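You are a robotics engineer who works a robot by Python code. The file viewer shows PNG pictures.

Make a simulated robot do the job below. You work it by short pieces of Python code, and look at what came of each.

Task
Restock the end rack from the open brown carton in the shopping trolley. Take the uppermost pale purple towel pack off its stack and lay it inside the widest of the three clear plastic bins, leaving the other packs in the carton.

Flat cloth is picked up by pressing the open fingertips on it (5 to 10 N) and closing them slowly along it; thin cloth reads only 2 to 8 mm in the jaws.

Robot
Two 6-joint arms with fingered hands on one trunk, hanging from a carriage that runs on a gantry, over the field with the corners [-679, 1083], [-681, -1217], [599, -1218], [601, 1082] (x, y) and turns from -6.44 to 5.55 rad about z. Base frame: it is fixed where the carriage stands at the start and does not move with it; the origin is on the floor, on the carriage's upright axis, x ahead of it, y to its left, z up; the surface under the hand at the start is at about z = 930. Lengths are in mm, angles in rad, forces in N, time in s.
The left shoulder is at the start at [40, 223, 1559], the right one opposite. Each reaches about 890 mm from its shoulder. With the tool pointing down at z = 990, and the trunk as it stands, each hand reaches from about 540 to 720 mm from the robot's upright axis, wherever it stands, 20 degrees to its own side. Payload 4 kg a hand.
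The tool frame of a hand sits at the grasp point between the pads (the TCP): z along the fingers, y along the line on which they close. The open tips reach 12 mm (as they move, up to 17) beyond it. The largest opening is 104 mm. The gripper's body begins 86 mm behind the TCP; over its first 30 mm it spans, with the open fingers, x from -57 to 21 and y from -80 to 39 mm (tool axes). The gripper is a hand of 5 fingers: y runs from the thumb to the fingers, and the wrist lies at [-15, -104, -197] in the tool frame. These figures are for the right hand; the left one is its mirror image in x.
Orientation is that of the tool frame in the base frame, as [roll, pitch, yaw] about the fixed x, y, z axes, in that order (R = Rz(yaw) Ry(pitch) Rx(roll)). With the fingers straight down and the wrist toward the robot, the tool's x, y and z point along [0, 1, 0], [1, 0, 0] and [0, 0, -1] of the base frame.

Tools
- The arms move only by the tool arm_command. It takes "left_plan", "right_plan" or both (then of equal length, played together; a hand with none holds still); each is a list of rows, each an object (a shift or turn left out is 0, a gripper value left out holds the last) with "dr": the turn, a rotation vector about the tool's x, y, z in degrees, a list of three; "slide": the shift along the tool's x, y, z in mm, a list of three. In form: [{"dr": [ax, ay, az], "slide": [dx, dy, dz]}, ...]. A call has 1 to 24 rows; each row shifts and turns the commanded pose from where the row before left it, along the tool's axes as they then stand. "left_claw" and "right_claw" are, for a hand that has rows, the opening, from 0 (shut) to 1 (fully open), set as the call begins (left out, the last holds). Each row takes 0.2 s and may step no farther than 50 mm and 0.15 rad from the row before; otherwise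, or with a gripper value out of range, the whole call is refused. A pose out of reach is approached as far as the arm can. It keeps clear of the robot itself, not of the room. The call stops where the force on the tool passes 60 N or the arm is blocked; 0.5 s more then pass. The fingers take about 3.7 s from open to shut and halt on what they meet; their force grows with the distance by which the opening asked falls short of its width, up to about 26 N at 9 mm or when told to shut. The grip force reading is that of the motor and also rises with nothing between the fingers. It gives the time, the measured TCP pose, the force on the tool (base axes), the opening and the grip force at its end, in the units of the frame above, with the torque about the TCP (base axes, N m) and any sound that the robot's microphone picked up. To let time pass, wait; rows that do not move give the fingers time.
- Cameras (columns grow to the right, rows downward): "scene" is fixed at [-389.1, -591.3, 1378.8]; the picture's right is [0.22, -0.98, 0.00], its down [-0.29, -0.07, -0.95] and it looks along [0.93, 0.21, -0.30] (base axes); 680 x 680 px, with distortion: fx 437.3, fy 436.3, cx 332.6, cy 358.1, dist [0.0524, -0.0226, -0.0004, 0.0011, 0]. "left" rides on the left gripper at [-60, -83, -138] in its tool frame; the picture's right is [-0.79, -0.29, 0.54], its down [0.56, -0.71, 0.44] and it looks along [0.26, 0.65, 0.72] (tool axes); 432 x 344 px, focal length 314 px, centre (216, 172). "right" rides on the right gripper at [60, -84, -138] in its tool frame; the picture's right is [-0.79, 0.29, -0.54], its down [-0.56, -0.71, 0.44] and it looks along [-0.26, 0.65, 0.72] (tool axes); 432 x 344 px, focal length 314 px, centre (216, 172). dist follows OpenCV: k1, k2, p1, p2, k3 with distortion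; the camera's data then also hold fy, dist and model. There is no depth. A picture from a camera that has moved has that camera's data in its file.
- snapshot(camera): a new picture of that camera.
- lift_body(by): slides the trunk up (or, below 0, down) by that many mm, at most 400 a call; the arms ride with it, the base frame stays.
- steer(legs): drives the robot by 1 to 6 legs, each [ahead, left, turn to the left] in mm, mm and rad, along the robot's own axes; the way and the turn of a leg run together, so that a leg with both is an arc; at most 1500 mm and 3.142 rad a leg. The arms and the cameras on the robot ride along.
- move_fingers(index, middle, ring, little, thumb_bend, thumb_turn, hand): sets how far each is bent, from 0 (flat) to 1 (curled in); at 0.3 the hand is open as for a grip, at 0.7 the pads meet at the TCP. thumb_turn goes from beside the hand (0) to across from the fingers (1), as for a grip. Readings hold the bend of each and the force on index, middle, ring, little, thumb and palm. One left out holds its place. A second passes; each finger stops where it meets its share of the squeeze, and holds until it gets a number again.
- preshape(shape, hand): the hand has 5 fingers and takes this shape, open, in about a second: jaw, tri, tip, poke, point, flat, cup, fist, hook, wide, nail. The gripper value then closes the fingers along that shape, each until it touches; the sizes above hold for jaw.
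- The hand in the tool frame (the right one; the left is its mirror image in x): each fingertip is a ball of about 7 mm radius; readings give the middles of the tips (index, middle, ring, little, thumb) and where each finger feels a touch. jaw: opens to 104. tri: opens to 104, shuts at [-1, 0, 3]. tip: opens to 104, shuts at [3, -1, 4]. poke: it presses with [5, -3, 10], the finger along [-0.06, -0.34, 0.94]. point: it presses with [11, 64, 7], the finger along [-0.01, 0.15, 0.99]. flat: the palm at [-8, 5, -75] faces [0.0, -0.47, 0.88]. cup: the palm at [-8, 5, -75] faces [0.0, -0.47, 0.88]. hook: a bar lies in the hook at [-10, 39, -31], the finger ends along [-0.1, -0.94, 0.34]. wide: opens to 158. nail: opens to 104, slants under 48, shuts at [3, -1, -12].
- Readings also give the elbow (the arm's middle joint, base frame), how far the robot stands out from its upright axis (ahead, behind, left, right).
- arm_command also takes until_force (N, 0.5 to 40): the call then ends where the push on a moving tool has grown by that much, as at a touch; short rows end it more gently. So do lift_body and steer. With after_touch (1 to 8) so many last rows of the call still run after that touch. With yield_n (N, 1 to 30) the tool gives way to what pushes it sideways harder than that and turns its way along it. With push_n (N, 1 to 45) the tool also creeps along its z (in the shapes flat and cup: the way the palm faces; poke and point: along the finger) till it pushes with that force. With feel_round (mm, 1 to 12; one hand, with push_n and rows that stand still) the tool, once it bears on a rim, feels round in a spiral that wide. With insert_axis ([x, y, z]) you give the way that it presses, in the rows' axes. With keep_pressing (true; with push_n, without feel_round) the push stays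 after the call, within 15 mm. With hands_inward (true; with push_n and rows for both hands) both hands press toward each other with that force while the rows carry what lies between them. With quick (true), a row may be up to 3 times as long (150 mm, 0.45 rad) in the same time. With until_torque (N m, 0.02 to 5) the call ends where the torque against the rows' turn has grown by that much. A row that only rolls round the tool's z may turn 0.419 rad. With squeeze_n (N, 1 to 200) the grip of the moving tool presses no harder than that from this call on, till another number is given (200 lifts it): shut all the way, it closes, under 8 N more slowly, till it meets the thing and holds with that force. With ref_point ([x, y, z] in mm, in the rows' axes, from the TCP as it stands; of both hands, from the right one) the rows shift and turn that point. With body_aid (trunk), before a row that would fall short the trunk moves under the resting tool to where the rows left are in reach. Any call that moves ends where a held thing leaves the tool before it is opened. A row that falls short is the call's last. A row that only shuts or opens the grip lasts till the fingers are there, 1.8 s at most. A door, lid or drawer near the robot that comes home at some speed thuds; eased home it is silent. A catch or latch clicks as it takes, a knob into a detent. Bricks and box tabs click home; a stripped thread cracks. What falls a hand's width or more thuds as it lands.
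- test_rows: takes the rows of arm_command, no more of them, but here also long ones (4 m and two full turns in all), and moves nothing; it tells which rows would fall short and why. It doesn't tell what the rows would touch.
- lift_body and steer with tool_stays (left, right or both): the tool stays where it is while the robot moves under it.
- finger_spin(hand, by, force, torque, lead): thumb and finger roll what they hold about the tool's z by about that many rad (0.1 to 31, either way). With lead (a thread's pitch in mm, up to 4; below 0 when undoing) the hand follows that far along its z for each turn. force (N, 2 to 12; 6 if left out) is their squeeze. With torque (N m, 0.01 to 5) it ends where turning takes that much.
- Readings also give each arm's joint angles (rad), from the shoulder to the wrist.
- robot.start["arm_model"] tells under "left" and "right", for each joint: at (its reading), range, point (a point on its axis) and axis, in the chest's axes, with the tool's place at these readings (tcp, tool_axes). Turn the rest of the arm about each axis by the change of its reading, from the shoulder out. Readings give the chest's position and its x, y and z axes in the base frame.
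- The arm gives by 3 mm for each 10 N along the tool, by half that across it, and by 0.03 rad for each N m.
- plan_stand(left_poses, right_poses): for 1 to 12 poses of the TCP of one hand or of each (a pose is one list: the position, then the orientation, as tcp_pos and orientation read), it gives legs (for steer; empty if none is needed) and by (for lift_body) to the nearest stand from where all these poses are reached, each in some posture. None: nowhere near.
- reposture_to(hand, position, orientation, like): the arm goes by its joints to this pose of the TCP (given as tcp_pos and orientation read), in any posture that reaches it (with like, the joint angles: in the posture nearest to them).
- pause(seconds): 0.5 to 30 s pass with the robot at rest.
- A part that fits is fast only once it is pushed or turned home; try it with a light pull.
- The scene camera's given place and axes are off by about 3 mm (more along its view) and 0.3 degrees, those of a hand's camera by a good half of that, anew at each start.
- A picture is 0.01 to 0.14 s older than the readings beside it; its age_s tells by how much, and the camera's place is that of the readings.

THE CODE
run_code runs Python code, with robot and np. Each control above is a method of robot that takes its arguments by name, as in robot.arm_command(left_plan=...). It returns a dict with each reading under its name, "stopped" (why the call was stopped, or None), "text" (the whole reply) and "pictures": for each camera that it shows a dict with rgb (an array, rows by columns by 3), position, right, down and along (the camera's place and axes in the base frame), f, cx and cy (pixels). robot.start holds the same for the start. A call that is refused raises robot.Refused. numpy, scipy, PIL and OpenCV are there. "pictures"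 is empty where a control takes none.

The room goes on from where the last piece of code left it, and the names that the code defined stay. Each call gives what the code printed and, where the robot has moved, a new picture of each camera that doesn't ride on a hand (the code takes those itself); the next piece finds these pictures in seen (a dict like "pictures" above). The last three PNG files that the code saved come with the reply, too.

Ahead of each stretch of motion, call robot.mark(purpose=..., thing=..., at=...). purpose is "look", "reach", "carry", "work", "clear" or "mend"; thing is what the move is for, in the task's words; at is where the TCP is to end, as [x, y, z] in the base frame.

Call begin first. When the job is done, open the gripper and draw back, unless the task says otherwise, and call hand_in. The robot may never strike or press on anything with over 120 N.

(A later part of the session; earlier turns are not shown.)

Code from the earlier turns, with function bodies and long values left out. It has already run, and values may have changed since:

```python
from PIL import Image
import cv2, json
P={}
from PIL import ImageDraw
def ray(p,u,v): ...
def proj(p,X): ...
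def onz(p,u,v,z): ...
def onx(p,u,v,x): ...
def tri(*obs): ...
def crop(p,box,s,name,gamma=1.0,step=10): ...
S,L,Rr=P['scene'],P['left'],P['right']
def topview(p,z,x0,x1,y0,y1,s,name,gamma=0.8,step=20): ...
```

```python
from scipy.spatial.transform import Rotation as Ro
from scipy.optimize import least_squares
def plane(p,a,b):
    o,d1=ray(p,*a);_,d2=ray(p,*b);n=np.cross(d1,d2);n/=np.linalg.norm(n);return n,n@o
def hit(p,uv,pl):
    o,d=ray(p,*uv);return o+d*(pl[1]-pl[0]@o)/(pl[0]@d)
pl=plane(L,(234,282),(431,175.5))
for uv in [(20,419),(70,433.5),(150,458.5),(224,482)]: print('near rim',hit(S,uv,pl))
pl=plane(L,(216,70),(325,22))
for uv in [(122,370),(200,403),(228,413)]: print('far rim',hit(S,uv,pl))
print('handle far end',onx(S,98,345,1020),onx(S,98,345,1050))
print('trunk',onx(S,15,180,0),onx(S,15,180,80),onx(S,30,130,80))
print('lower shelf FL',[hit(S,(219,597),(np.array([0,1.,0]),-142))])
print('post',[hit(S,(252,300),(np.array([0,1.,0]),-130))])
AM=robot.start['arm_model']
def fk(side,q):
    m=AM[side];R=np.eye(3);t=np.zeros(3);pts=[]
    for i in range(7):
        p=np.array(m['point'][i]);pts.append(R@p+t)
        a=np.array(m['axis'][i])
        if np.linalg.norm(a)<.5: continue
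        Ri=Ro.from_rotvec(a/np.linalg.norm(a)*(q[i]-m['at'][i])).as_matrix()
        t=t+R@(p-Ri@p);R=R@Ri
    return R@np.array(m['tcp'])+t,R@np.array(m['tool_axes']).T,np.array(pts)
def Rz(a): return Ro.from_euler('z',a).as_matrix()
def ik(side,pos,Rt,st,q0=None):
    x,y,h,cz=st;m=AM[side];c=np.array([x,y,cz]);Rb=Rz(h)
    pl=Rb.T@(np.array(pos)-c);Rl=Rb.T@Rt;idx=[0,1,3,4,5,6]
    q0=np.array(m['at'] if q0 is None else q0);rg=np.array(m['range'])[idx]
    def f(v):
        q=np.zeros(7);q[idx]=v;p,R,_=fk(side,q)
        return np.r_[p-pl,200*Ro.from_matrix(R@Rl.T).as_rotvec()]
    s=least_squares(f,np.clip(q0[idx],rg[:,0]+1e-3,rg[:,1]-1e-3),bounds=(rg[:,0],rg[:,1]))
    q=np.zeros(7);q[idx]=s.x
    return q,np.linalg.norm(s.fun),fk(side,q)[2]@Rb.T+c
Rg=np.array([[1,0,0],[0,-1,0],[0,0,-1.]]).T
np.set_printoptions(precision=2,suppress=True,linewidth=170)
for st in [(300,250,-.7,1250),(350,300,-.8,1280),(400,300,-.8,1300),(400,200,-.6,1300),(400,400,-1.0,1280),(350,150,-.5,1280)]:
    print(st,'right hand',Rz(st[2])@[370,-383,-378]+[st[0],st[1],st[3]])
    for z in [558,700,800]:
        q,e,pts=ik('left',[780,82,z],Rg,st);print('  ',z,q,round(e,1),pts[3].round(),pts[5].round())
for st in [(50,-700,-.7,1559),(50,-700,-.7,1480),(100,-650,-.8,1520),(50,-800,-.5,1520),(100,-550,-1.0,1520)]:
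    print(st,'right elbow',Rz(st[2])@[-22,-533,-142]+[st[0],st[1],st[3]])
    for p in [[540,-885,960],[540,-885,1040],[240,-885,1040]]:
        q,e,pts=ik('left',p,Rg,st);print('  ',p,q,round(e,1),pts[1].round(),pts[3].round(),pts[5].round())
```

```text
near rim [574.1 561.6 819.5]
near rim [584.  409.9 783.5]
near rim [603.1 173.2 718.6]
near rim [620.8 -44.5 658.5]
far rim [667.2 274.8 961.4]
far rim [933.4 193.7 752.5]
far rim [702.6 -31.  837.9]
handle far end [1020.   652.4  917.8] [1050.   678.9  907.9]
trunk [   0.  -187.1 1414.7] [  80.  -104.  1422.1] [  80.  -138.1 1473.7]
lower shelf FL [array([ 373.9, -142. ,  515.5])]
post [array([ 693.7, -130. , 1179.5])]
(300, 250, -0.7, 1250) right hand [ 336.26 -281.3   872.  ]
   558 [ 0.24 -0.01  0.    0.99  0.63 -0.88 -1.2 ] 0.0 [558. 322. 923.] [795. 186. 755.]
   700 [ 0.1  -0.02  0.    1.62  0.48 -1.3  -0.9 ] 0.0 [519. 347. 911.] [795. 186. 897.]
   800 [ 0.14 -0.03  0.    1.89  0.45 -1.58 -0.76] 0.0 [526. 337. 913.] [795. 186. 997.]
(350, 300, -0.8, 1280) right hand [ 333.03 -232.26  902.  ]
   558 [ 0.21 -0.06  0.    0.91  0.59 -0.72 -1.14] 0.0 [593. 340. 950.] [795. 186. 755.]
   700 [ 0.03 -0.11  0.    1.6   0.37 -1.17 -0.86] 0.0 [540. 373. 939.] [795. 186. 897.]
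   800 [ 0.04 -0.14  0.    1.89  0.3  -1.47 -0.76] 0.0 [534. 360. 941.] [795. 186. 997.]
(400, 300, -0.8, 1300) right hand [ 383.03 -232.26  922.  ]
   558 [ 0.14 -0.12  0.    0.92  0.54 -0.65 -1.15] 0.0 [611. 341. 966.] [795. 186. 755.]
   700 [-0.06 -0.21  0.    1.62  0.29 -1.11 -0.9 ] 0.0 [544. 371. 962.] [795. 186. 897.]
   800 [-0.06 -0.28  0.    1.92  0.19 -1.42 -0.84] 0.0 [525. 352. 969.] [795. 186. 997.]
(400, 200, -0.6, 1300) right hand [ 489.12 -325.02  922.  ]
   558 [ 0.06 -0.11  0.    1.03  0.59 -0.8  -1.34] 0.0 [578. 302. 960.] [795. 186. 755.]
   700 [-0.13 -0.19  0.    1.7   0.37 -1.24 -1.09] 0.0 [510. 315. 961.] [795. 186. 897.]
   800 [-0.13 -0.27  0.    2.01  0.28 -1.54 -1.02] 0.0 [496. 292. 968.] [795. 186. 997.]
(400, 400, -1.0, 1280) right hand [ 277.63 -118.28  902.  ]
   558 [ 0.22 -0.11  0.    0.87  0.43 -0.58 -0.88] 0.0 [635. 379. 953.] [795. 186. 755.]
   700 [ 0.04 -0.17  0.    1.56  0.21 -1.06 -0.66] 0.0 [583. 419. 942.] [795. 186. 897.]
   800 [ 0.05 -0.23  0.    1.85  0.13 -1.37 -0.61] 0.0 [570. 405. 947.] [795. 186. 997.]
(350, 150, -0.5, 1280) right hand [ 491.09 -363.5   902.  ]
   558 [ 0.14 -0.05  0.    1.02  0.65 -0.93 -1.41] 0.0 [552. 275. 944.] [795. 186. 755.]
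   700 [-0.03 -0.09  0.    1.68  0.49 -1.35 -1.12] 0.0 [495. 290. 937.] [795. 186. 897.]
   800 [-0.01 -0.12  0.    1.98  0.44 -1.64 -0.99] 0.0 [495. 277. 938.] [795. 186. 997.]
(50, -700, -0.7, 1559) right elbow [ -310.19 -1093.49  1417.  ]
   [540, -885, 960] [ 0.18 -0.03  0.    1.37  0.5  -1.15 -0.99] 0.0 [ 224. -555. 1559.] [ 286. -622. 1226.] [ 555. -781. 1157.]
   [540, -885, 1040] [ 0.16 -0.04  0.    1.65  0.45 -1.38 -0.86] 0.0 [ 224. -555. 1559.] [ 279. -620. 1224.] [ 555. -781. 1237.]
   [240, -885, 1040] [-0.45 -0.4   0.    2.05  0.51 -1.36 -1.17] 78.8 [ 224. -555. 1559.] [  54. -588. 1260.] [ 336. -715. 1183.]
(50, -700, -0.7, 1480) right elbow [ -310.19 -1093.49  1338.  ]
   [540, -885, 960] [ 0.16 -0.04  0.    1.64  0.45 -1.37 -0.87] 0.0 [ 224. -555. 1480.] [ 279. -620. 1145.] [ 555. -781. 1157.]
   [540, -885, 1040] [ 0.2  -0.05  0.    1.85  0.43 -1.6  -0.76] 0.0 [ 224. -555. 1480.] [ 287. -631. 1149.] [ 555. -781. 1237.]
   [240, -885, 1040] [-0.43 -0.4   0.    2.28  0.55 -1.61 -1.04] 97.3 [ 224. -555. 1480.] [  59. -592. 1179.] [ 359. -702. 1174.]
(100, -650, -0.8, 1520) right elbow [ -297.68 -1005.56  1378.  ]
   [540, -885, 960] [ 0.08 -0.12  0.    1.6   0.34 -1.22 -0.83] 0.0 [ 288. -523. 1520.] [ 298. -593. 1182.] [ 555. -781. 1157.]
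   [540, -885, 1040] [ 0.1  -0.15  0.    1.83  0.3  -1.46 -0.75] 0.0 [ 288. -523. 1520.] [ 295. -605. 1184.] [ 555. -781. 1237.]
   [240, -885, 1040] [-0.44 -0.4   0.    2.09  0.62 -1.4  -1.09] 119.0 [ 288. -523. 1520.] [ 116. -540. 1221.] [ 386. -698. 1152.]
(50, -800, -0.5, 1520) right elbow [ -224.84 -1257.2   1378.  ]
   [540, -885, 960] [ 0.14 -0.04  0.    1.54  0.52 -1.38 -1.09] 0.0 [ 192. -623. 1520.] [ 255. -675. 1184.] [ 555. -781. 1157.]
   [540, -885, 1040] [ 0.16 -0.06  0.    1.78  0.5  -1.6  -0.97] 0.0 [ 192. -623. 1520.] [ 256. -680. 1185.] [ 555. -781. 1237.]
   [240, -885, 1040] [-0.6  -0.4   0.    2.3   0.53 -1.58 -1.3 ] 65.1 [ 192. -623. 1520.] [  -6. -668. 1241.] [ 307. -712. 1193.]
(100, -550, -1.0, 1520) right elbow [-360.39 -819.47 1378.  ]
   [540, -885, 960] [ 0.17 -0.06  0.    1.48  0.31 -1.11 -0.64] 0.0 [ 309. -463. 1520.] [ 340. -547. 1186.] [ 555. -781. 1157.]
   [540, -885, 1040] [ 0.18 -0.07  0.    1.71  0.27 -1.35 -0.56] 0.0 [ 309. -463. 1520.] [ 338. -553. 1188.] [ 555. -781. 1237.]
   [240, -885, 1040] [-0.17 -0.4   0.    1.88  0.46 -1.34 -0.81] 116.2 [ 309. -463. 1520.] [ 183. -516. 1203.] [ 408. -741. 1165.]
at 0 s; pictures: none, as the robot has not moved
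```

```python
def segd(a,b,c,d):
    A=a+np.linspace(0,1,40)[:,None]*(b-a);B=c+np.linspace(0,1,80)[:,None]*(d-c)
    return np.linalg.norm(A[:,None]-B[None],axis=2).min()
rim=(np.array([574,562,820.]),np.array([621,-45,660.]))
for st in [(200,340,-.8,1200),(230,320,-.8,1220),(230,340,-.9,1220),(250,350,-.95,1240),(250,300,-.85,1240)]:
    print(st,'right fingers',Rz(st[2])@[444,-360,-378]+[st[0],st[1],st[3]],'left after steer',Rz(st[2])@[526,347,0]+[st[0],st[1],981])
    for z in [550,660,760]:
        q,e,pts=ik('left',[780,82,z],Rg,st);print('  ',z,q,round(e,1),pts[3].round(),pts[4].round(),round(segd(pts[4],pts[5],*rim)),round(segd(pts[3],pts[4],*rim)))
for st,ps in [((-180,0,0,1520),[[200,50,1050],[200,120,1050],[200,200,1050]]),((-120,0,-.2,1520),[[200,0,1050],[200,80,1050],[200,150,1050]]),((0,-900,-.3,1520),[[540,-885,960],[540,-885,1040],[320,-885,1050]]),((-60,-950,-.2,1520),[[540,-885,960],[540,-885,1040],[260,-885,1050]])]:
    print(st)
    for p in ps:
        q,e,pts=ik('left',p,Rg,st);print('  ',p,q,round(e,1),pts[1].round(),pts[3].round(),pts[5].round())
crop(L,(330,30,432,200),8,'a.png',0.7)
```

```text
(200, 340, -0.8, 1200) right fingers [ 251.09 -229.32  822.  ] left after steer [815.39 204.43 981.  ]
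   550 [ 0.74  0.08  0.    0.31  0.81 -0.73 -1.34] 4.4 [583. 304. 966.] [638. 259. 891.] 140 152
   660 [ 0.45  0.08  0.    1.16  0.56 -1.18 -0.89] 0.0 [531. 361. 904.] [605. 293. 878.] 125 125
   760 [ 0.45  0.1   0.    1.47  0.54 -1.44 -0.73] 0.0 [535. 364. 905.] [609. 293. 910.] 157 142
(230, 320, -0.8, 1220) right fingers [ 281.09 -249.32  842.  ] left after steer [845.39 184.43 981.  ]
   550 [ 0.54  0.07  0.    0.59  0.74 -0.79 -1.24] 0.0 [576. 317. 942.] [634. 267. 872.] 127 132
   660 [ 0.33  0.07  0.    1.28  0.55 -1.17 -0.88] 0.0 [533. 364. 905.] [606. 295. 879.] 125 125
   760 [ 0.33  0.09  0.    1.59  0.53 -1.44 -0.72] 0.0 [537. 368. 905.] [611. 295. 911.] 157 141
(230, 340, -0.9, 1220) right fingers [ 224.   -231.58  842.  ] left after steer [828.78 143.67 981.  ]
   550 [ 0.46  0.13  0.    0.71  0.76 -0.79 -1.14] 0.0 [575. 334. 928.] [633. 280. 862.] 117 119
   660 [ 0.28  0.15  0.    1.33  0.59 -1.13 -0.8 ] 0.0 [547. 383. 901.] [615. 310. 876.] 120 120
   760 [ 0.28  0.19  0.    1.64  0.58 -1.39 -0.63] 0.0 [556. 392. 903.] [623. 314. 909.] 153 127
(250, 350, -0.95, 1240) right fingers [ 215.44 -220.56  862.  ] left after steer [838.22 123.99 981.  ]
   550 [ 0.42  0.13  0.    0.7   0.78 -0.73 -1.14] 0.0 [588. 337. 941.] [642. 282. 872.] 128 131
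   660 [ 0.22  0.15  0.    1.34  0.58 -1.07 -0.77] 0.0 [558. 394. 915.] [622. 318. 884.] 128 128
   760 [ 0.21  0.19  0.    1.67  0.56 -1.33 -0.59] 0.0 [566. 406. 916.] [629. 324. 916.] 159 133
(250, 300, -0.85, 1240) right fingers [ 272.57 -271.16  862.  ] left after steer [857.85 133.84 981.  ]
   550 [ 0.38  0.11  0.    0.78  0.76 -0.79 -1.19] 0.0 [574. 326. 933.] [633. 273. 866.] 121 124
   660 [ 0.2   0.13  0.    1.38  0.6  -1.12 -0.85] 0.0 [541. 374. 911.] [611. 303. 883.] 128 128
   760 [ 0.19  0.16  0.    1.7   0.57 -1.38 -0.67] 0.0 [547. 384. 912.] [618. 308. 915.] 159 140
(-180, 0, 0, 1520)
   [200, 50, 1050] [ 0.06 -0.4   0.    1.87  0.28 -1.92 -1.45] 5.7 [-140.  223. 1520.] [ -89.   88. 1206.] [ 218.  161. 1244.]
   [200, 120, 1050] [ 0.05 -0.18  0.    1.95  0.5  -1.95 -1.36] 0.0 [-140.  223. 1520.] [ -91.  160. 1184.] [ 215.  224. 1247.]
   [200, 200, 1050] [ 0.04  0.14  0.    1.97  0.83 -1.88 -1.26] 0.0 [-140.  223. 1520.] [ -97.  269. 1180.] [ 215.  304. 1247.]
(-120, 0, -0.2, 1520)
   [200, 0, 1050] [-0.18 -0.4   0.    2.12  0.32 -1.86 -1.36] 16.1 [ -36.  211. 1520.] [ -88.   84. 1203.] [ 226.  124. 1238.]
   [200, 80, 1050] [-0.24 -0.15  0.    2.25  0.51 -1.85 -1.23] 0.0 [ -36.  211. 1520.] [ -98.  171. 1182.] [ 215.  184. 1247.]
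   [200, 150, 1050] [-0.33  0.28  0.    2.29  0.87 -1.64 -1.05] 0.0 [ -36.  211. 1520.] [ -96.  318. 1197.] [ 215.  254. 1247.]
(0, -900, -0.3, 1520)
   [540, -885, 960] [ 0.34  0.01  0.    1.29  0.63 -1.44 -1.3 ] 0.0 [ 104. -699. 1520.] [ 241. -738. 1205.] [ 555. -781. 1157.]
   [540, -885, 1040] [ 0.33  0.01  0.    1.55  0.63 -1.65 -1.15] 0.0 [ 104. -699. 1520.] [ 239. -737. 1205.] [ 555. -781. 1237.]
   [320, -885, 1050] [-0.25 -0.35  0.    2.23  0.31 -1.82 -1.29] 0.0 [ 104. -699. 1520.] [  21. -795. 1199.] [ 335. -781. 1247.]
(-60, -950, -0.2, 1520)
   [540, -885, 960] [ 0.65  0.03  0.    0.79  0.67 -1.36 -1.5 ] 0.0 [  24. -739. 1520.] [ 253. -777. 1265.] [ 555. -781. 1157.]
   [540, -885, 1040] [ 0.58  0.03  0.    1.17  0.66 -1.6  -1.31] 0.0 [  24. -739. 1520.] [ 235. -772. 1249.] [ 555. -781. 1237.]
   [260, -885, 1050] [-0.23 -0.23  0.    2.23  0.44 -1.87 -1.28] 0.0 [  24. -739. 1520.] [ -37. -807. 1187.] [ 275. -781. 1247.]
at 0 s; pictures: a.png
```

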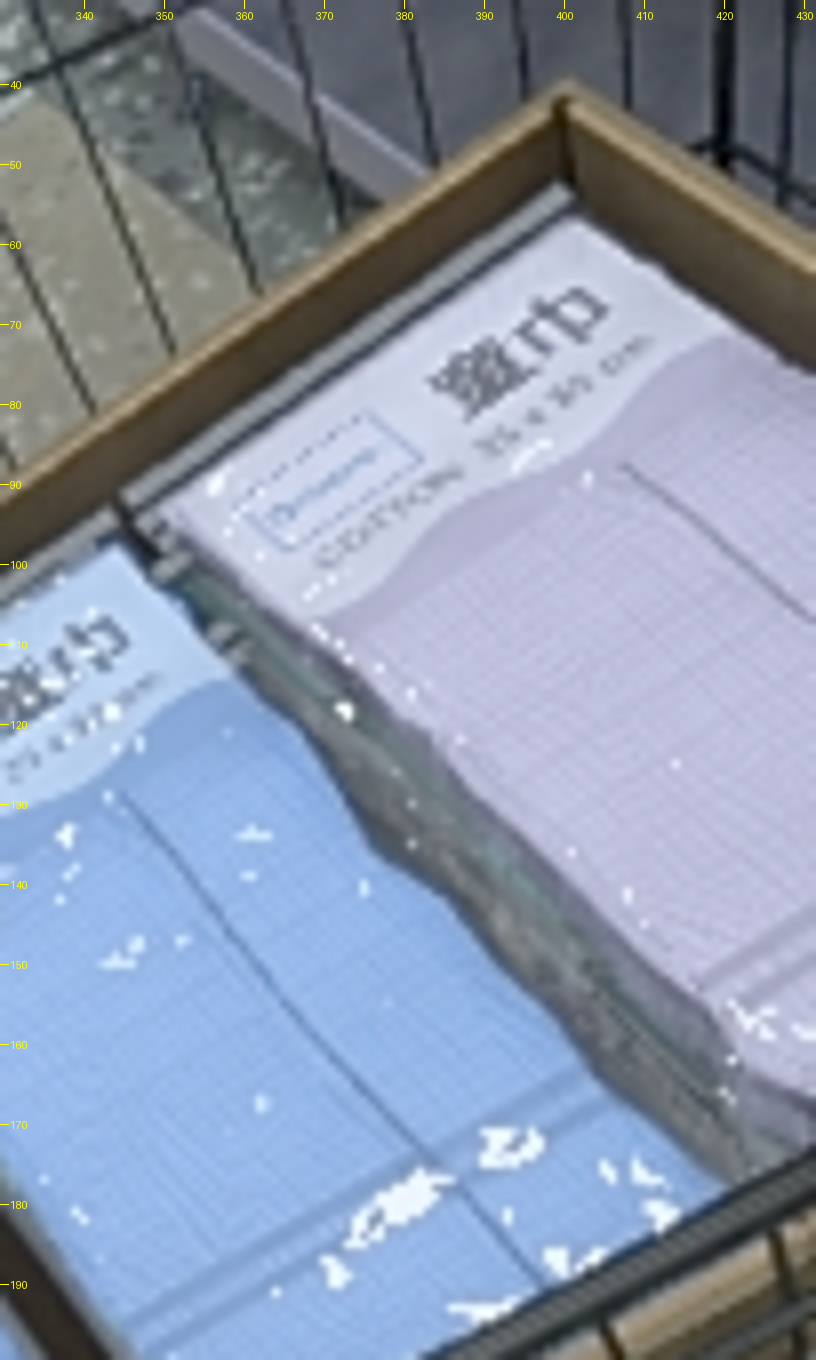

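```python
def leg(a,b):
    d=Rz(-a[2])[:2,:2]@(np.array(b[:2])-a[:2]);th=b[2]-a[2]
    v=Rz(-th/2)[:2,:2]@d/np.sinc(th/2/np.pi)
    return [float(v[0]),float(v[1]),float(th)]
def show(r,keys=('stopped','time','left_tcp_pos','left_orientation','left_force','left_grip_width','left_gripper_force','left_finger forces','left_fingertips','left_bend','left_joint angles','left_elbow','right_tcp_pos','robot x, y, heading','chest position')):
    for k in keys: print(k,r.get(k))
def snap(c,name=None,s=3,gamma=.8):
    p=robot.snapshot(camera=c)['pictures'][c]
    if name: crop(p,(0,0,p['rgb'].shape[1],p['rgb'].shape[0]),s,name,gamma,20)
    return p
robot.mark(purpose='reach',thing='uppermost pale purple towel pack',at=[780,82,570])
r=robot.steer(legs=[leg(robot.start['robot x, y, heading'],[285,330,-.92])])
show(r)
L1=snap('left','a.png');R1=snap('right','b.png',2)
```

```text
stopped None
time 3.0
left_tcp_pos [880.2, 123.6, 982.5]
left_orientation [3.141, 0.0, 0.643]
left_force [0.3, 0.1, -0.5]
left_grip_width 103.8
left_gripper_force 0.0
left_finger forces [0.0, 0.0, 0.0, 0.0, 0.1, 0.0]
left_fingertips [[-10.7, 57.7, 3.4], [9.3, 58.8, 3.2], [30.8, 59.2, -0.8], [55.0, 55.3, -18.2], [-0.1, -59.6, 2.2]]
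left_bend [0.3, 0.3, 0.3, 0.3, 0.3, 0.98]
left_joint angles [0.141, 0.176, 0.0, 1.37, 0.202, -0.869, -0.045]
left_elbow [582.8, 413.5, 1227.5]
right_tcp_pos [204.4, -190.6, 1182.3]
robot x, y, heading [283.6, 334.0, -0.927]
chest position [287.1, 334.4, 1558.6]
at 3 s; pictures: scene, a.png, b.png
```

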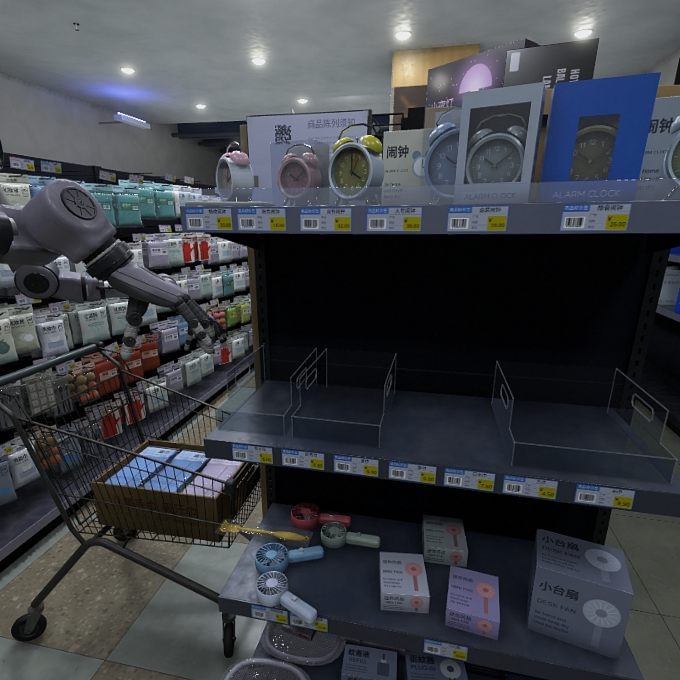

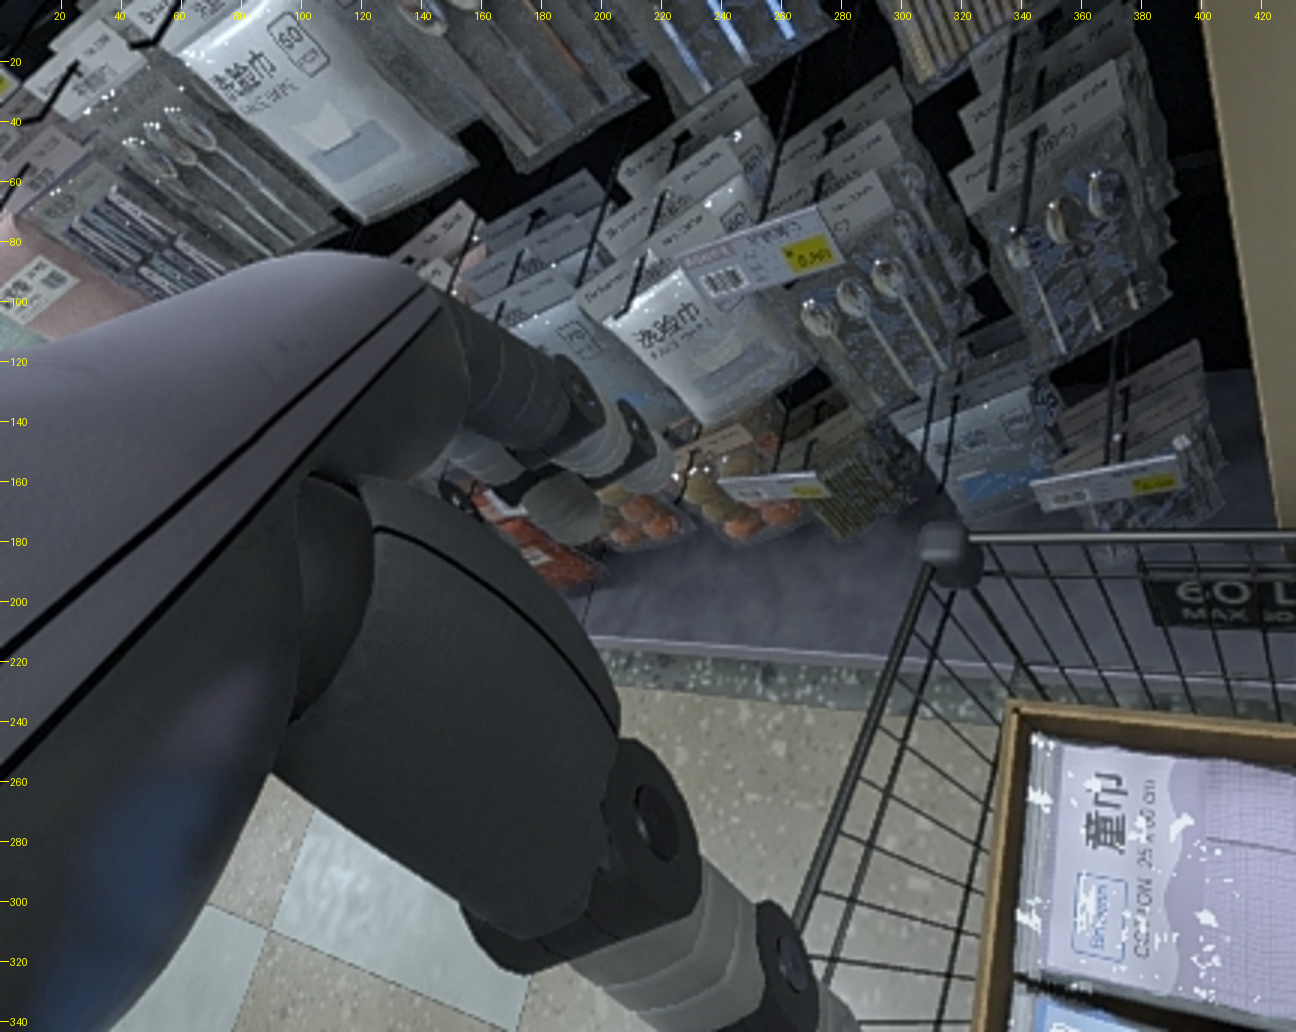

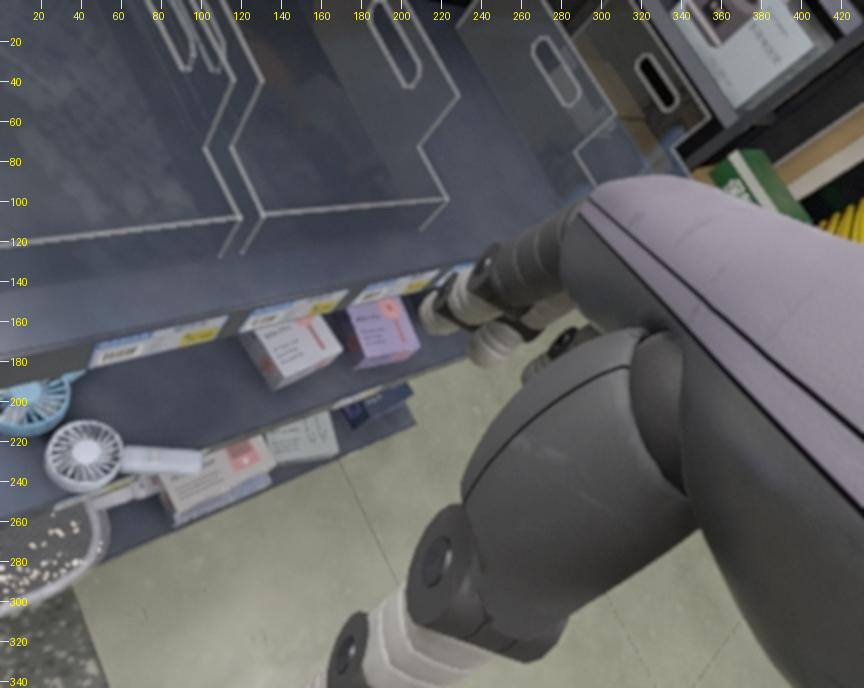

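```python
print('carton FR inner',tri((L,400,42),(L1,338.5,237)),'line start',tri((L,407,87.5),(L1,402,278.5)),'text',tri((L,394,73.5),(L1,368,271)))
last=r
def pose(r,side='left'): return np.array(r[side+'_tcp_pos']),Ro.from_euler('xyz',r[side+'_orientation']).as_matrix()
def rows_through(p0,R0,pts):
    rows=[]
    for p,R in pts:
        rows.append({'slide':(R0.T@(p-p0)).tolist(),'dr':np.degrees(Ro.from_matrix(R0.T@R).as_rotvec()).tolist()});p0,R0=p,R
    return rows
def line(p0,R0,p1,R1,n,ease=True):
    p1=np.array(p1,float);w=Ro.from_matrix(R0.T@R1).as_rotvec();t=np.arange(1,n+1)/n
    if ease: t=.5*t+.5*(3*t*t-2*t**3)
    return [(p0+(p1-p0)*s,R0@Ro.from_rotvec(w*s).as_matrix()) for s in t]
p0,R0=pose(last)
rows=rows_through(p0,R0,line(p0,R0,[775,82,970],Rg,7))
t=robot.test_rows(left_plan=rows);print(t['text'][:300])
r=robot.arm_command(left_plan=rows);print(r['stopped'],r['left_tcp_pos'],r['left_orientation'])
L2=snap('left','a.png')
if r['stopped'] is None and np.linalg.norm(np.array(r['left_tcp_pos'])-[775,82,970])<15:
    r=robot.lift_body(by=-290);show(r)
    L3=snap('left','b.png')
last=r
```

```text
carton FR inner (array([936.2,   5.7, 569.9]), [0.7, 0.7]) line start (array([842.9,  57.8, 554. ]), [1.2, 1.2]) text (array([890. ,  53. , 553.7]), [0.1, 0.1])
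every row is in reach
left fingertips at the last pose, as now bent (base frame): [[764.0, 23.0, 966.0], [785.0, 22.0, 965.0], [806.0, 22.0, 969.0], [830.0, 26.0, 987.0], [775.0, 140.0, 967.0]]
None [775.3, 79.1, 968.4] [-3.14, -0.003, -0.001]
stopped None
time 8.8
left_tcp_pos [774.8, 81.2, 678.7]
left_orientation [-3.141, -0.002, 0.004]
left_force [0.0, 0.7, 1.0]
left_grip_width 103.8
left_gripper_force 0.1
left_finger forces [0.0, 0.0, 0.1, 0.0, 0.0, 0.1]
left_fingertips [[-10.7, 57.7, 3.4], [9.3, 58.8, 3.2], [30.8, 59.2, -0.8], [55.0, 55.3, -18.2], [-0.1, -59.6, 2.2]]
left_bend [0.3, 0.3, 0.3, 0.3, 0.3, 0.98]
left_joint angles [0.126, 0.077, 0.0, 1.447, 0.501, -1.073, -0.759]
left_elbow [554.6, 394.2, 932.9]
right_tcp_pos [204.9, -190.5, 892.3]
robot x, y, heading [284.0, 334.3, -0.927]
chest position [286.7, 335.0, 1268.6]
at 9 s; pictures: scene, a.png, b.png
```

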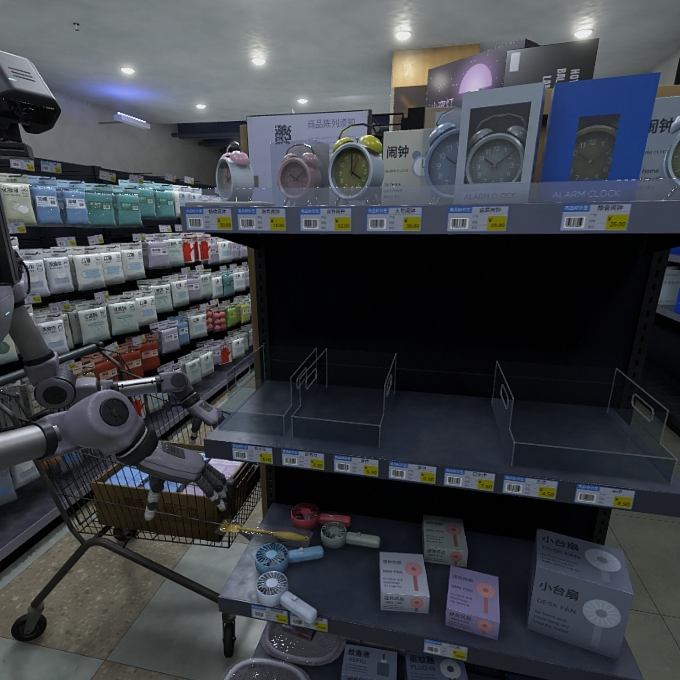

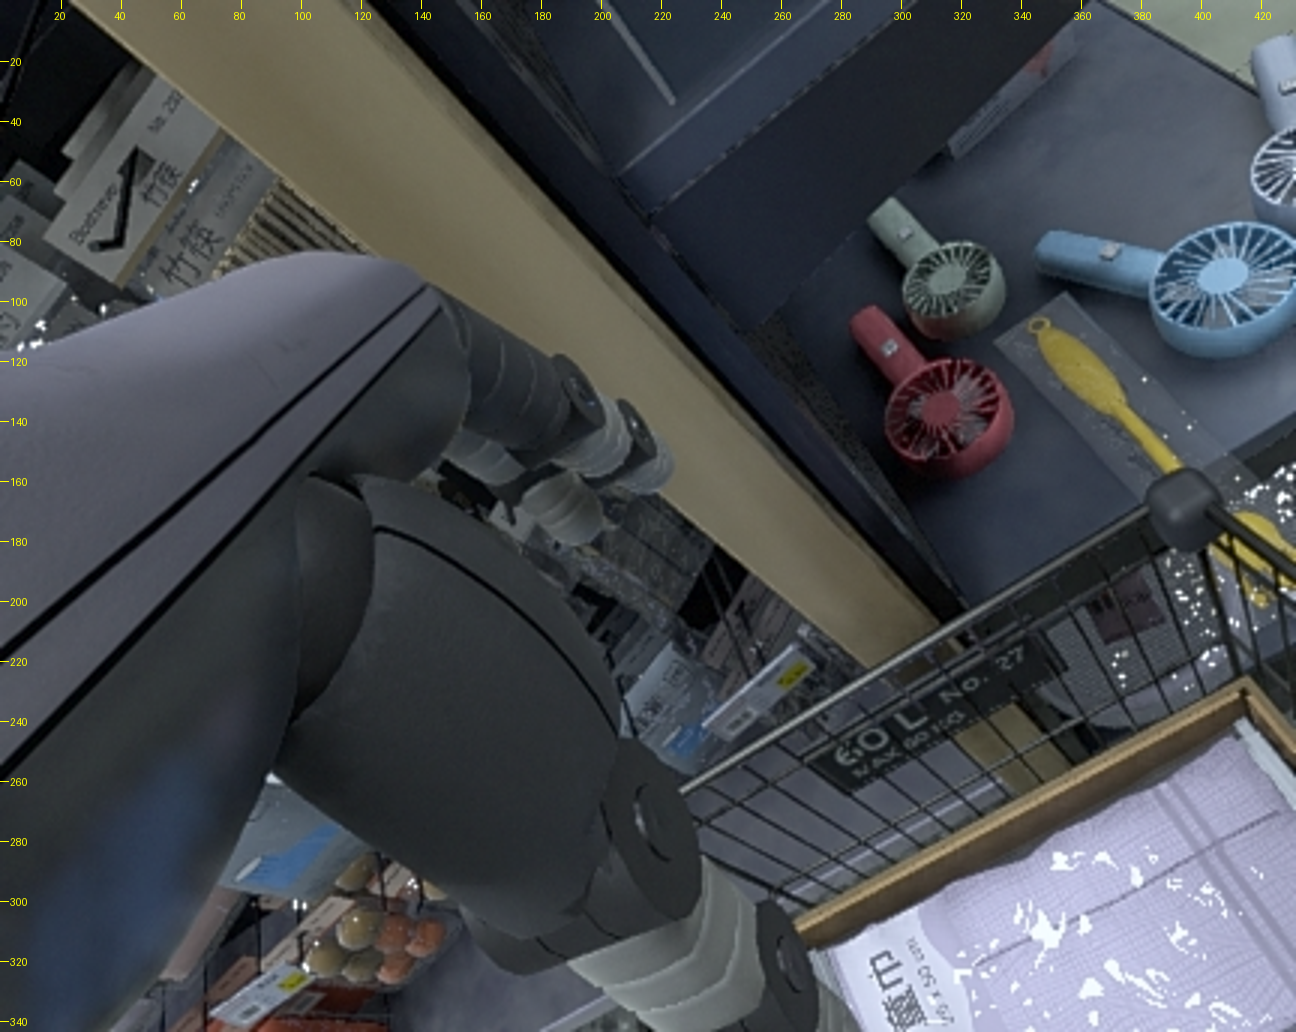

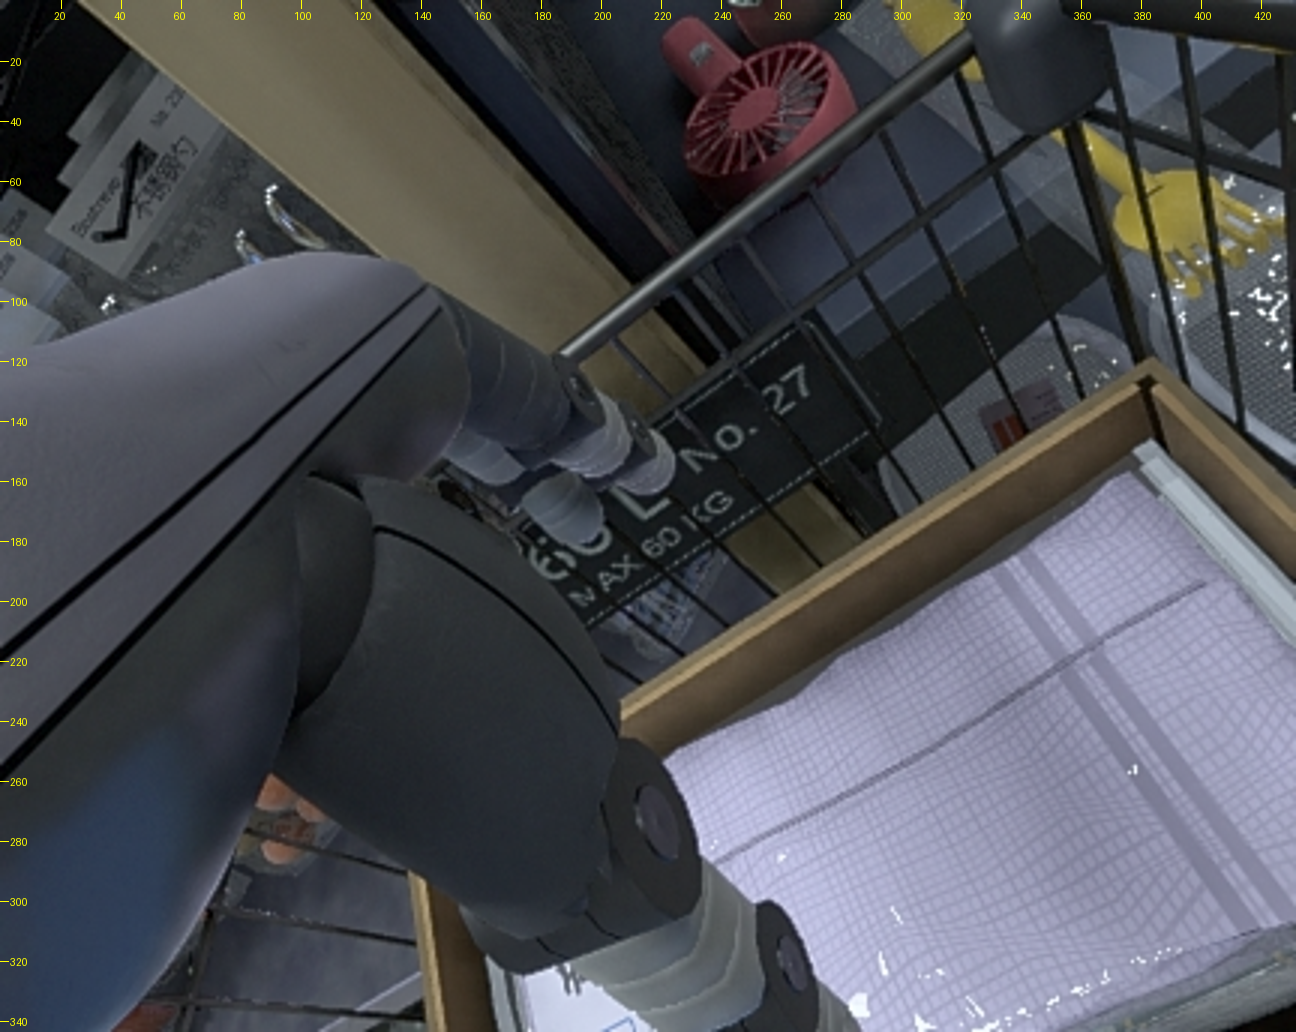

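```python
print('carton NR inner',tri((L2,414,231),(L3,382,126)))
print('line end',tri((L2,425.5,270),(L3,401.5,193.5)))
print('line x stripes',tri((L2,404,281),(L3,360,216)))
print('line start',tri((L,407,87.5),(L1,402,278.5),(L2,324.5,321)))
print('seam corner',tri((L2,414,240),(L3,383,146)))
print('stripe right end',tri((L2,384,262),(L3,337,184)))
print('stripe left end',tri((L,417,154),(L3,422,308)))
ims=[]
for p in (L,L1,L2,L3):
    topview(p,553,640,960,-20,200,3,'t.png',.8,10);ims.append(np.array(Image.open('t.png')))
Image.fromarray(np.hstack(ims[:2])).save('a.png');Image.fromarray(np.hstack(ims[2:])).save('b.png')
crop(seen['scene'],(120,350,260,530),6,'t.png',.6)
```

```text
carton NR inner (array([651.9,   7.6, 571.3]), [0.0, 0.0])
line end (array([671.8,  55.9, 547.3]), [0.1, 0.1])
line x stripes (array([707. ,  57.1, 552.4]), [1.2, 1.2])
line start (array([841.6,  58.1, 555.2]), [1.5, 1.5, 1.6])
seam corner (array([658.3,  13.8, 553.2]), [0.0, 0.0])
stripe right end (array([710.6,  22.2, 554.4]), [2.6, 2.6])
stripe left end (array([711.2, 134.5, 560.8]), [1.0, 1.0])
at 9 s; pictures: a.png, b.png, t.png
```

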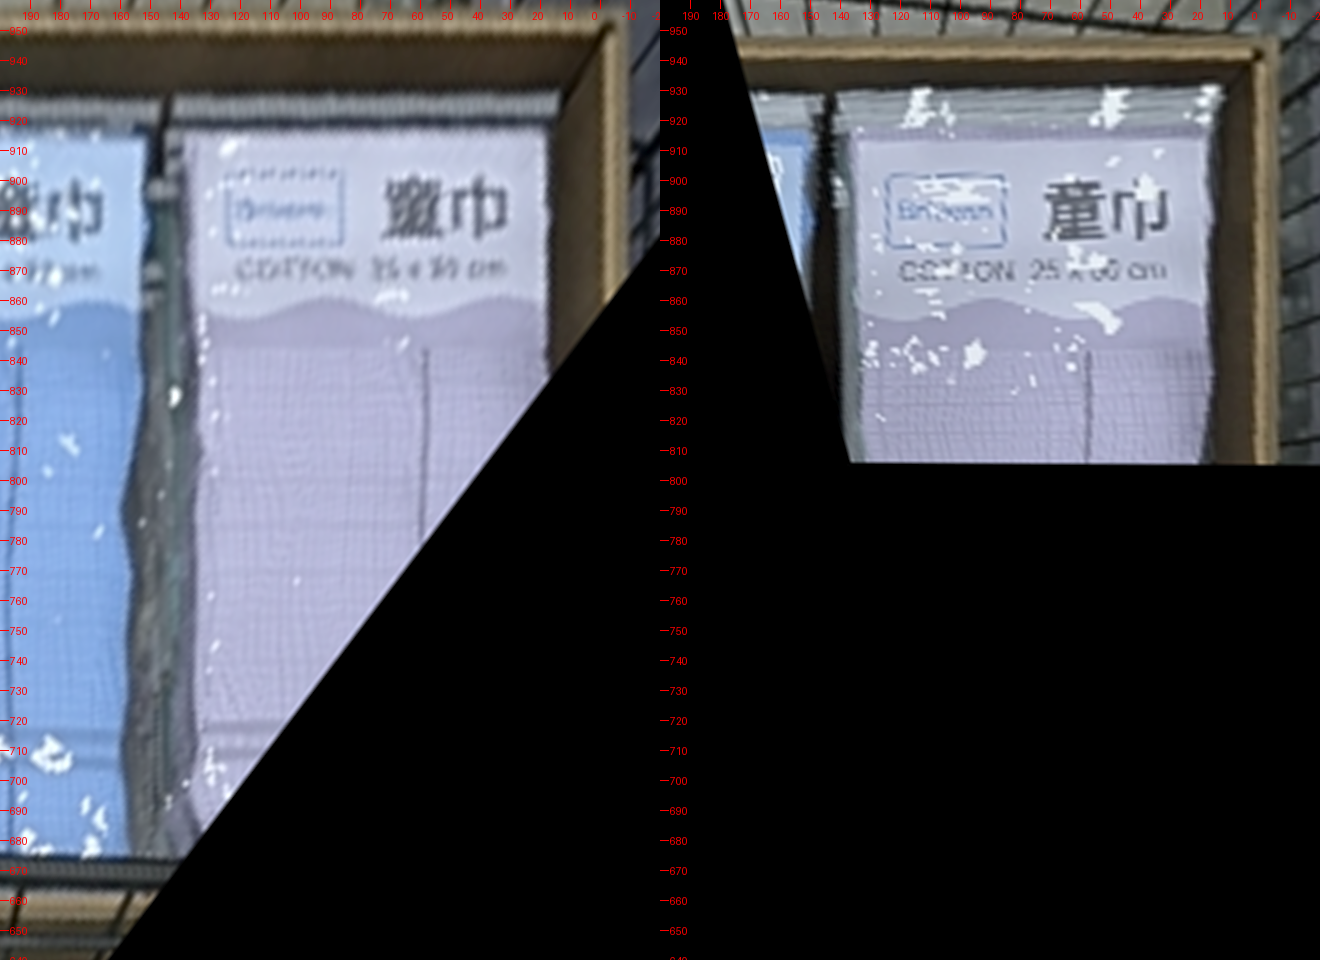

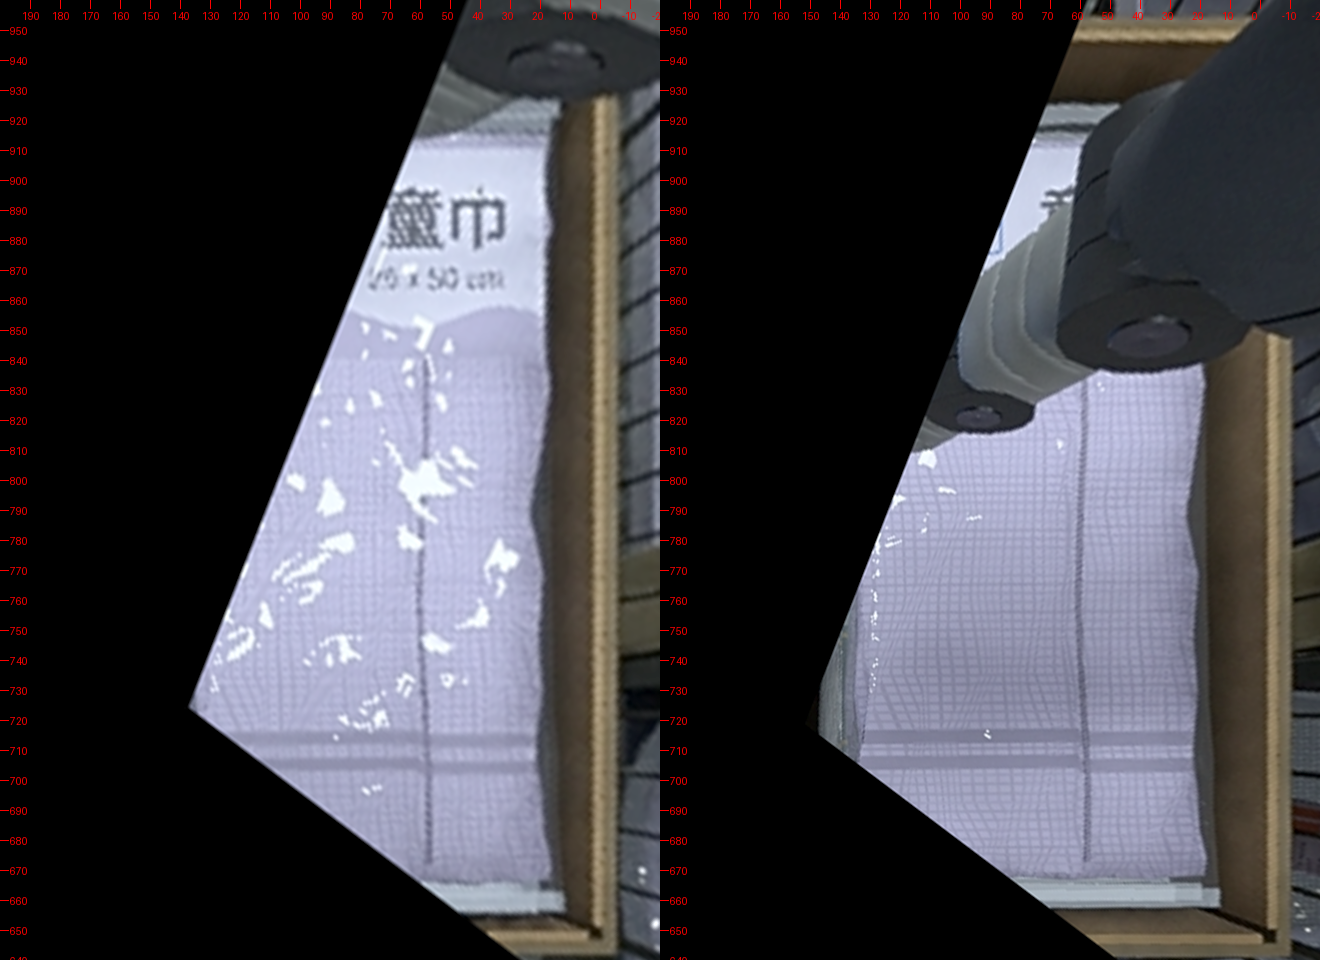

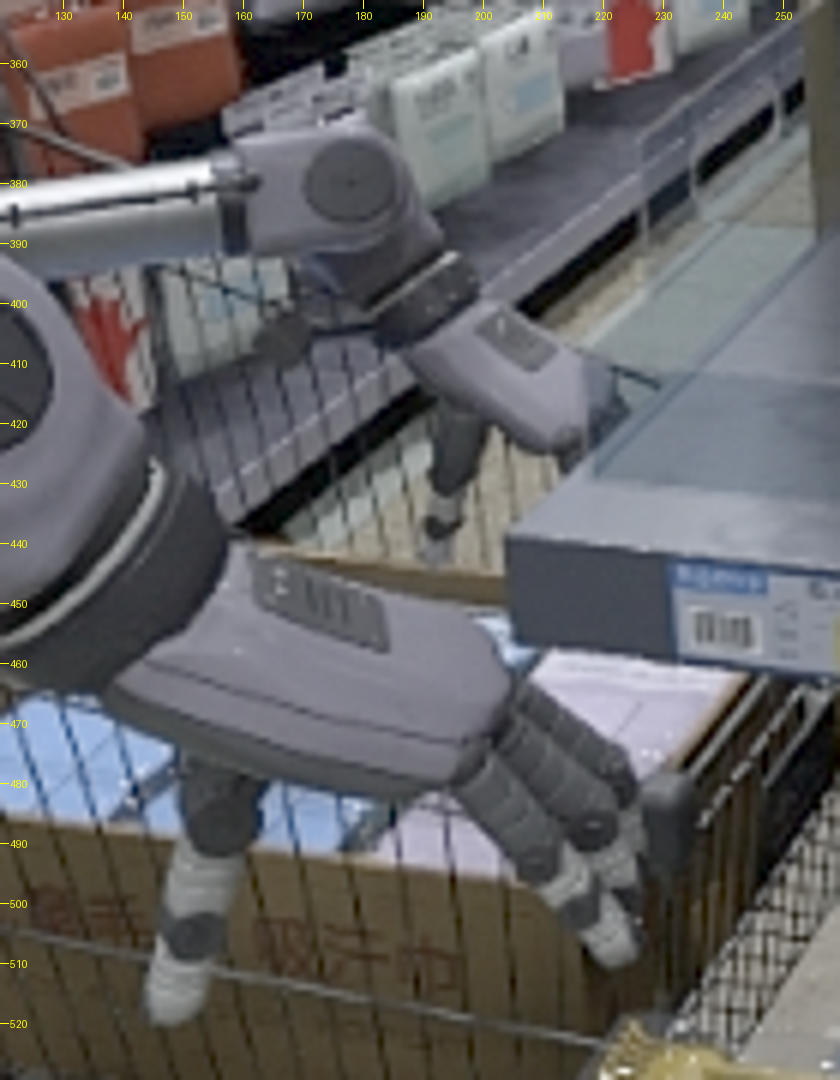

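```python
robot.mark(purpose='reach',thing='uppermost pale purple towel pack',at=[785,83,545])
r=robot.preshape(shape='wide',hand='left');print(r['left_fingertips'],r['left_grip_width'])
p0,R0=pose(r)
rows=rows_through(p0,R0,line(p0,R0,[785,83,585],Rg,7))
r=robot.arm_command(left_plan=rows,left_claw=0.76);show(r);last=r
def tips(r):
    p,R=pose(r);return np.array(r['left_fingertips'])@R.T+p
print(tips(r))
L4=snap('left','a.png');print(proj(L4,tips(r)))
print(r['text'])
```

```text
[[-14.0, 84.3, -15.6], [10.0, 84.1, -13.3], [34.0, 85.0, -17.4], [59.7, 75.0, -35.8], [0.2, -84.2, -13.9]] 146.6
stopped None
time 11.8
left_tcp_pos [785.8, 83.6, 584.5]
left_orientation [-3.141, 0.0, -0.005]
left_force [-0.7, 0.7, 0.8]
left_grip_width 121.7
left_gripper_force 0.1
left_finger forces [0.0, 0.0, 0.0, 0.1, 0.0, 0.0]
left_fingertips [[-12.4, 65.6, -0.9], [10.3, 66.9, -1.6], [32.2, 68.0, -4.3], [55.9, 60.6, -22.2], [-0.6, -69.4, -4.7]]
left_bend [0.26, 0.26, 0.24, 0.21, 0.0, 0.97]
left_joint angles [0.271, 0.087, 0.0, 0.96, 0.661, -0.798, -1.018]
left_elbow [587.0, 361.6, 948.7]
right_tcp_pos [204.8, -190.5, 891.9]
robot x, y, heading [284.0, 334.3, -0.927]
chest position [286.7, 335.0, 1268.5]
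[[773.07  18.06 585.36]
 [795.77  16.65 586.06]
 [817.66  15.44 588.76]
 [841.4   22.71 606.66]
 [785.55 153.   589.24]]
[[208.63 145.53]
 [181.53 163.04]
 [154.89 177.94]
 [111.73 194.42]
 [274.94 385.99]]
time: 11.8
left_tcp_pos: [785.8, 83.6, 584.5]
left_orientation: [-3.141, 0.0, -0.005]
left_force: [-0.7, 0.7, 0.8]
left_ft_torque: [-0.01, 0.03, -0.05]
left_grip_width: 121.7
left_gripper_force: 0.1
left_shape: wide
left_bend: [0.26, 0.26, 0.24, 0.21, 0.0, 0.97]
left_finger forces: [0.0, 0.0, 0.0, 0.1, 0.0, 0.0]
left_fingertips: [[-12.4, 65.6, -0.9], [10.3, 66.9, -1.6], [32.2, 68.0, -4.3], [55.9, 60.6, -22.2], [-0.6, -69.4, -4.7]]
left_joint angles: [0.271, 0.087, 0.0, 0.96, 0.661, -0.798, -1.018]
left_elbow: [587.0, 361.6, 948.7]
right_tcp_pos: [204.8, -190.5, 891.9]
right_orientation: [-3.141, 0.0, 0.645]
right_force: [-0.2, -0.1, -0.6]
right_ft_torque: [0.01, 0.04, 0.04]
right_grip_width: 103.7
right_gripper_force: 0.1
right_shape: jaw
right_bend: [0.3, 0.3, 0.3, 0.3, 0.3, 0.98]
right_finger forces: [0.0, 0.1, 0.0, 0.0, 0.1, 0.0]
right_fingertips: [[10.2, 58.1, 2.7], [-10.3, 58.5, 4.2], [-31.3, 59.3, 0.0], [-54.6, 54.6, -18.1], [1.1, -58.6, 2.3]]
right_joint angles: [-0.602, 1.115, 0.0, 2.346, 0.358, -0.951, 0.881]
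right_elbow: [-150.4, 33.3, 1127.9]
left joints allow a turn about the tool's z of: [0.524, -2.094]
trunk travel left (down, up): [-442.0, 358.0]
robot x, y, heading: [284.0, 334.3, -0.927]
stands out: [594.0, 100.0, 378.0, 614.0]
chest position: [286.7, 335.0, 1268.5]
chest axes: [[0.6002, -0.7999, 0.0], [0.7999, 0.6002, 0.0001], [0.0, 0.0, 1.0]]
at 12 s; pictures: scene, a.png
```

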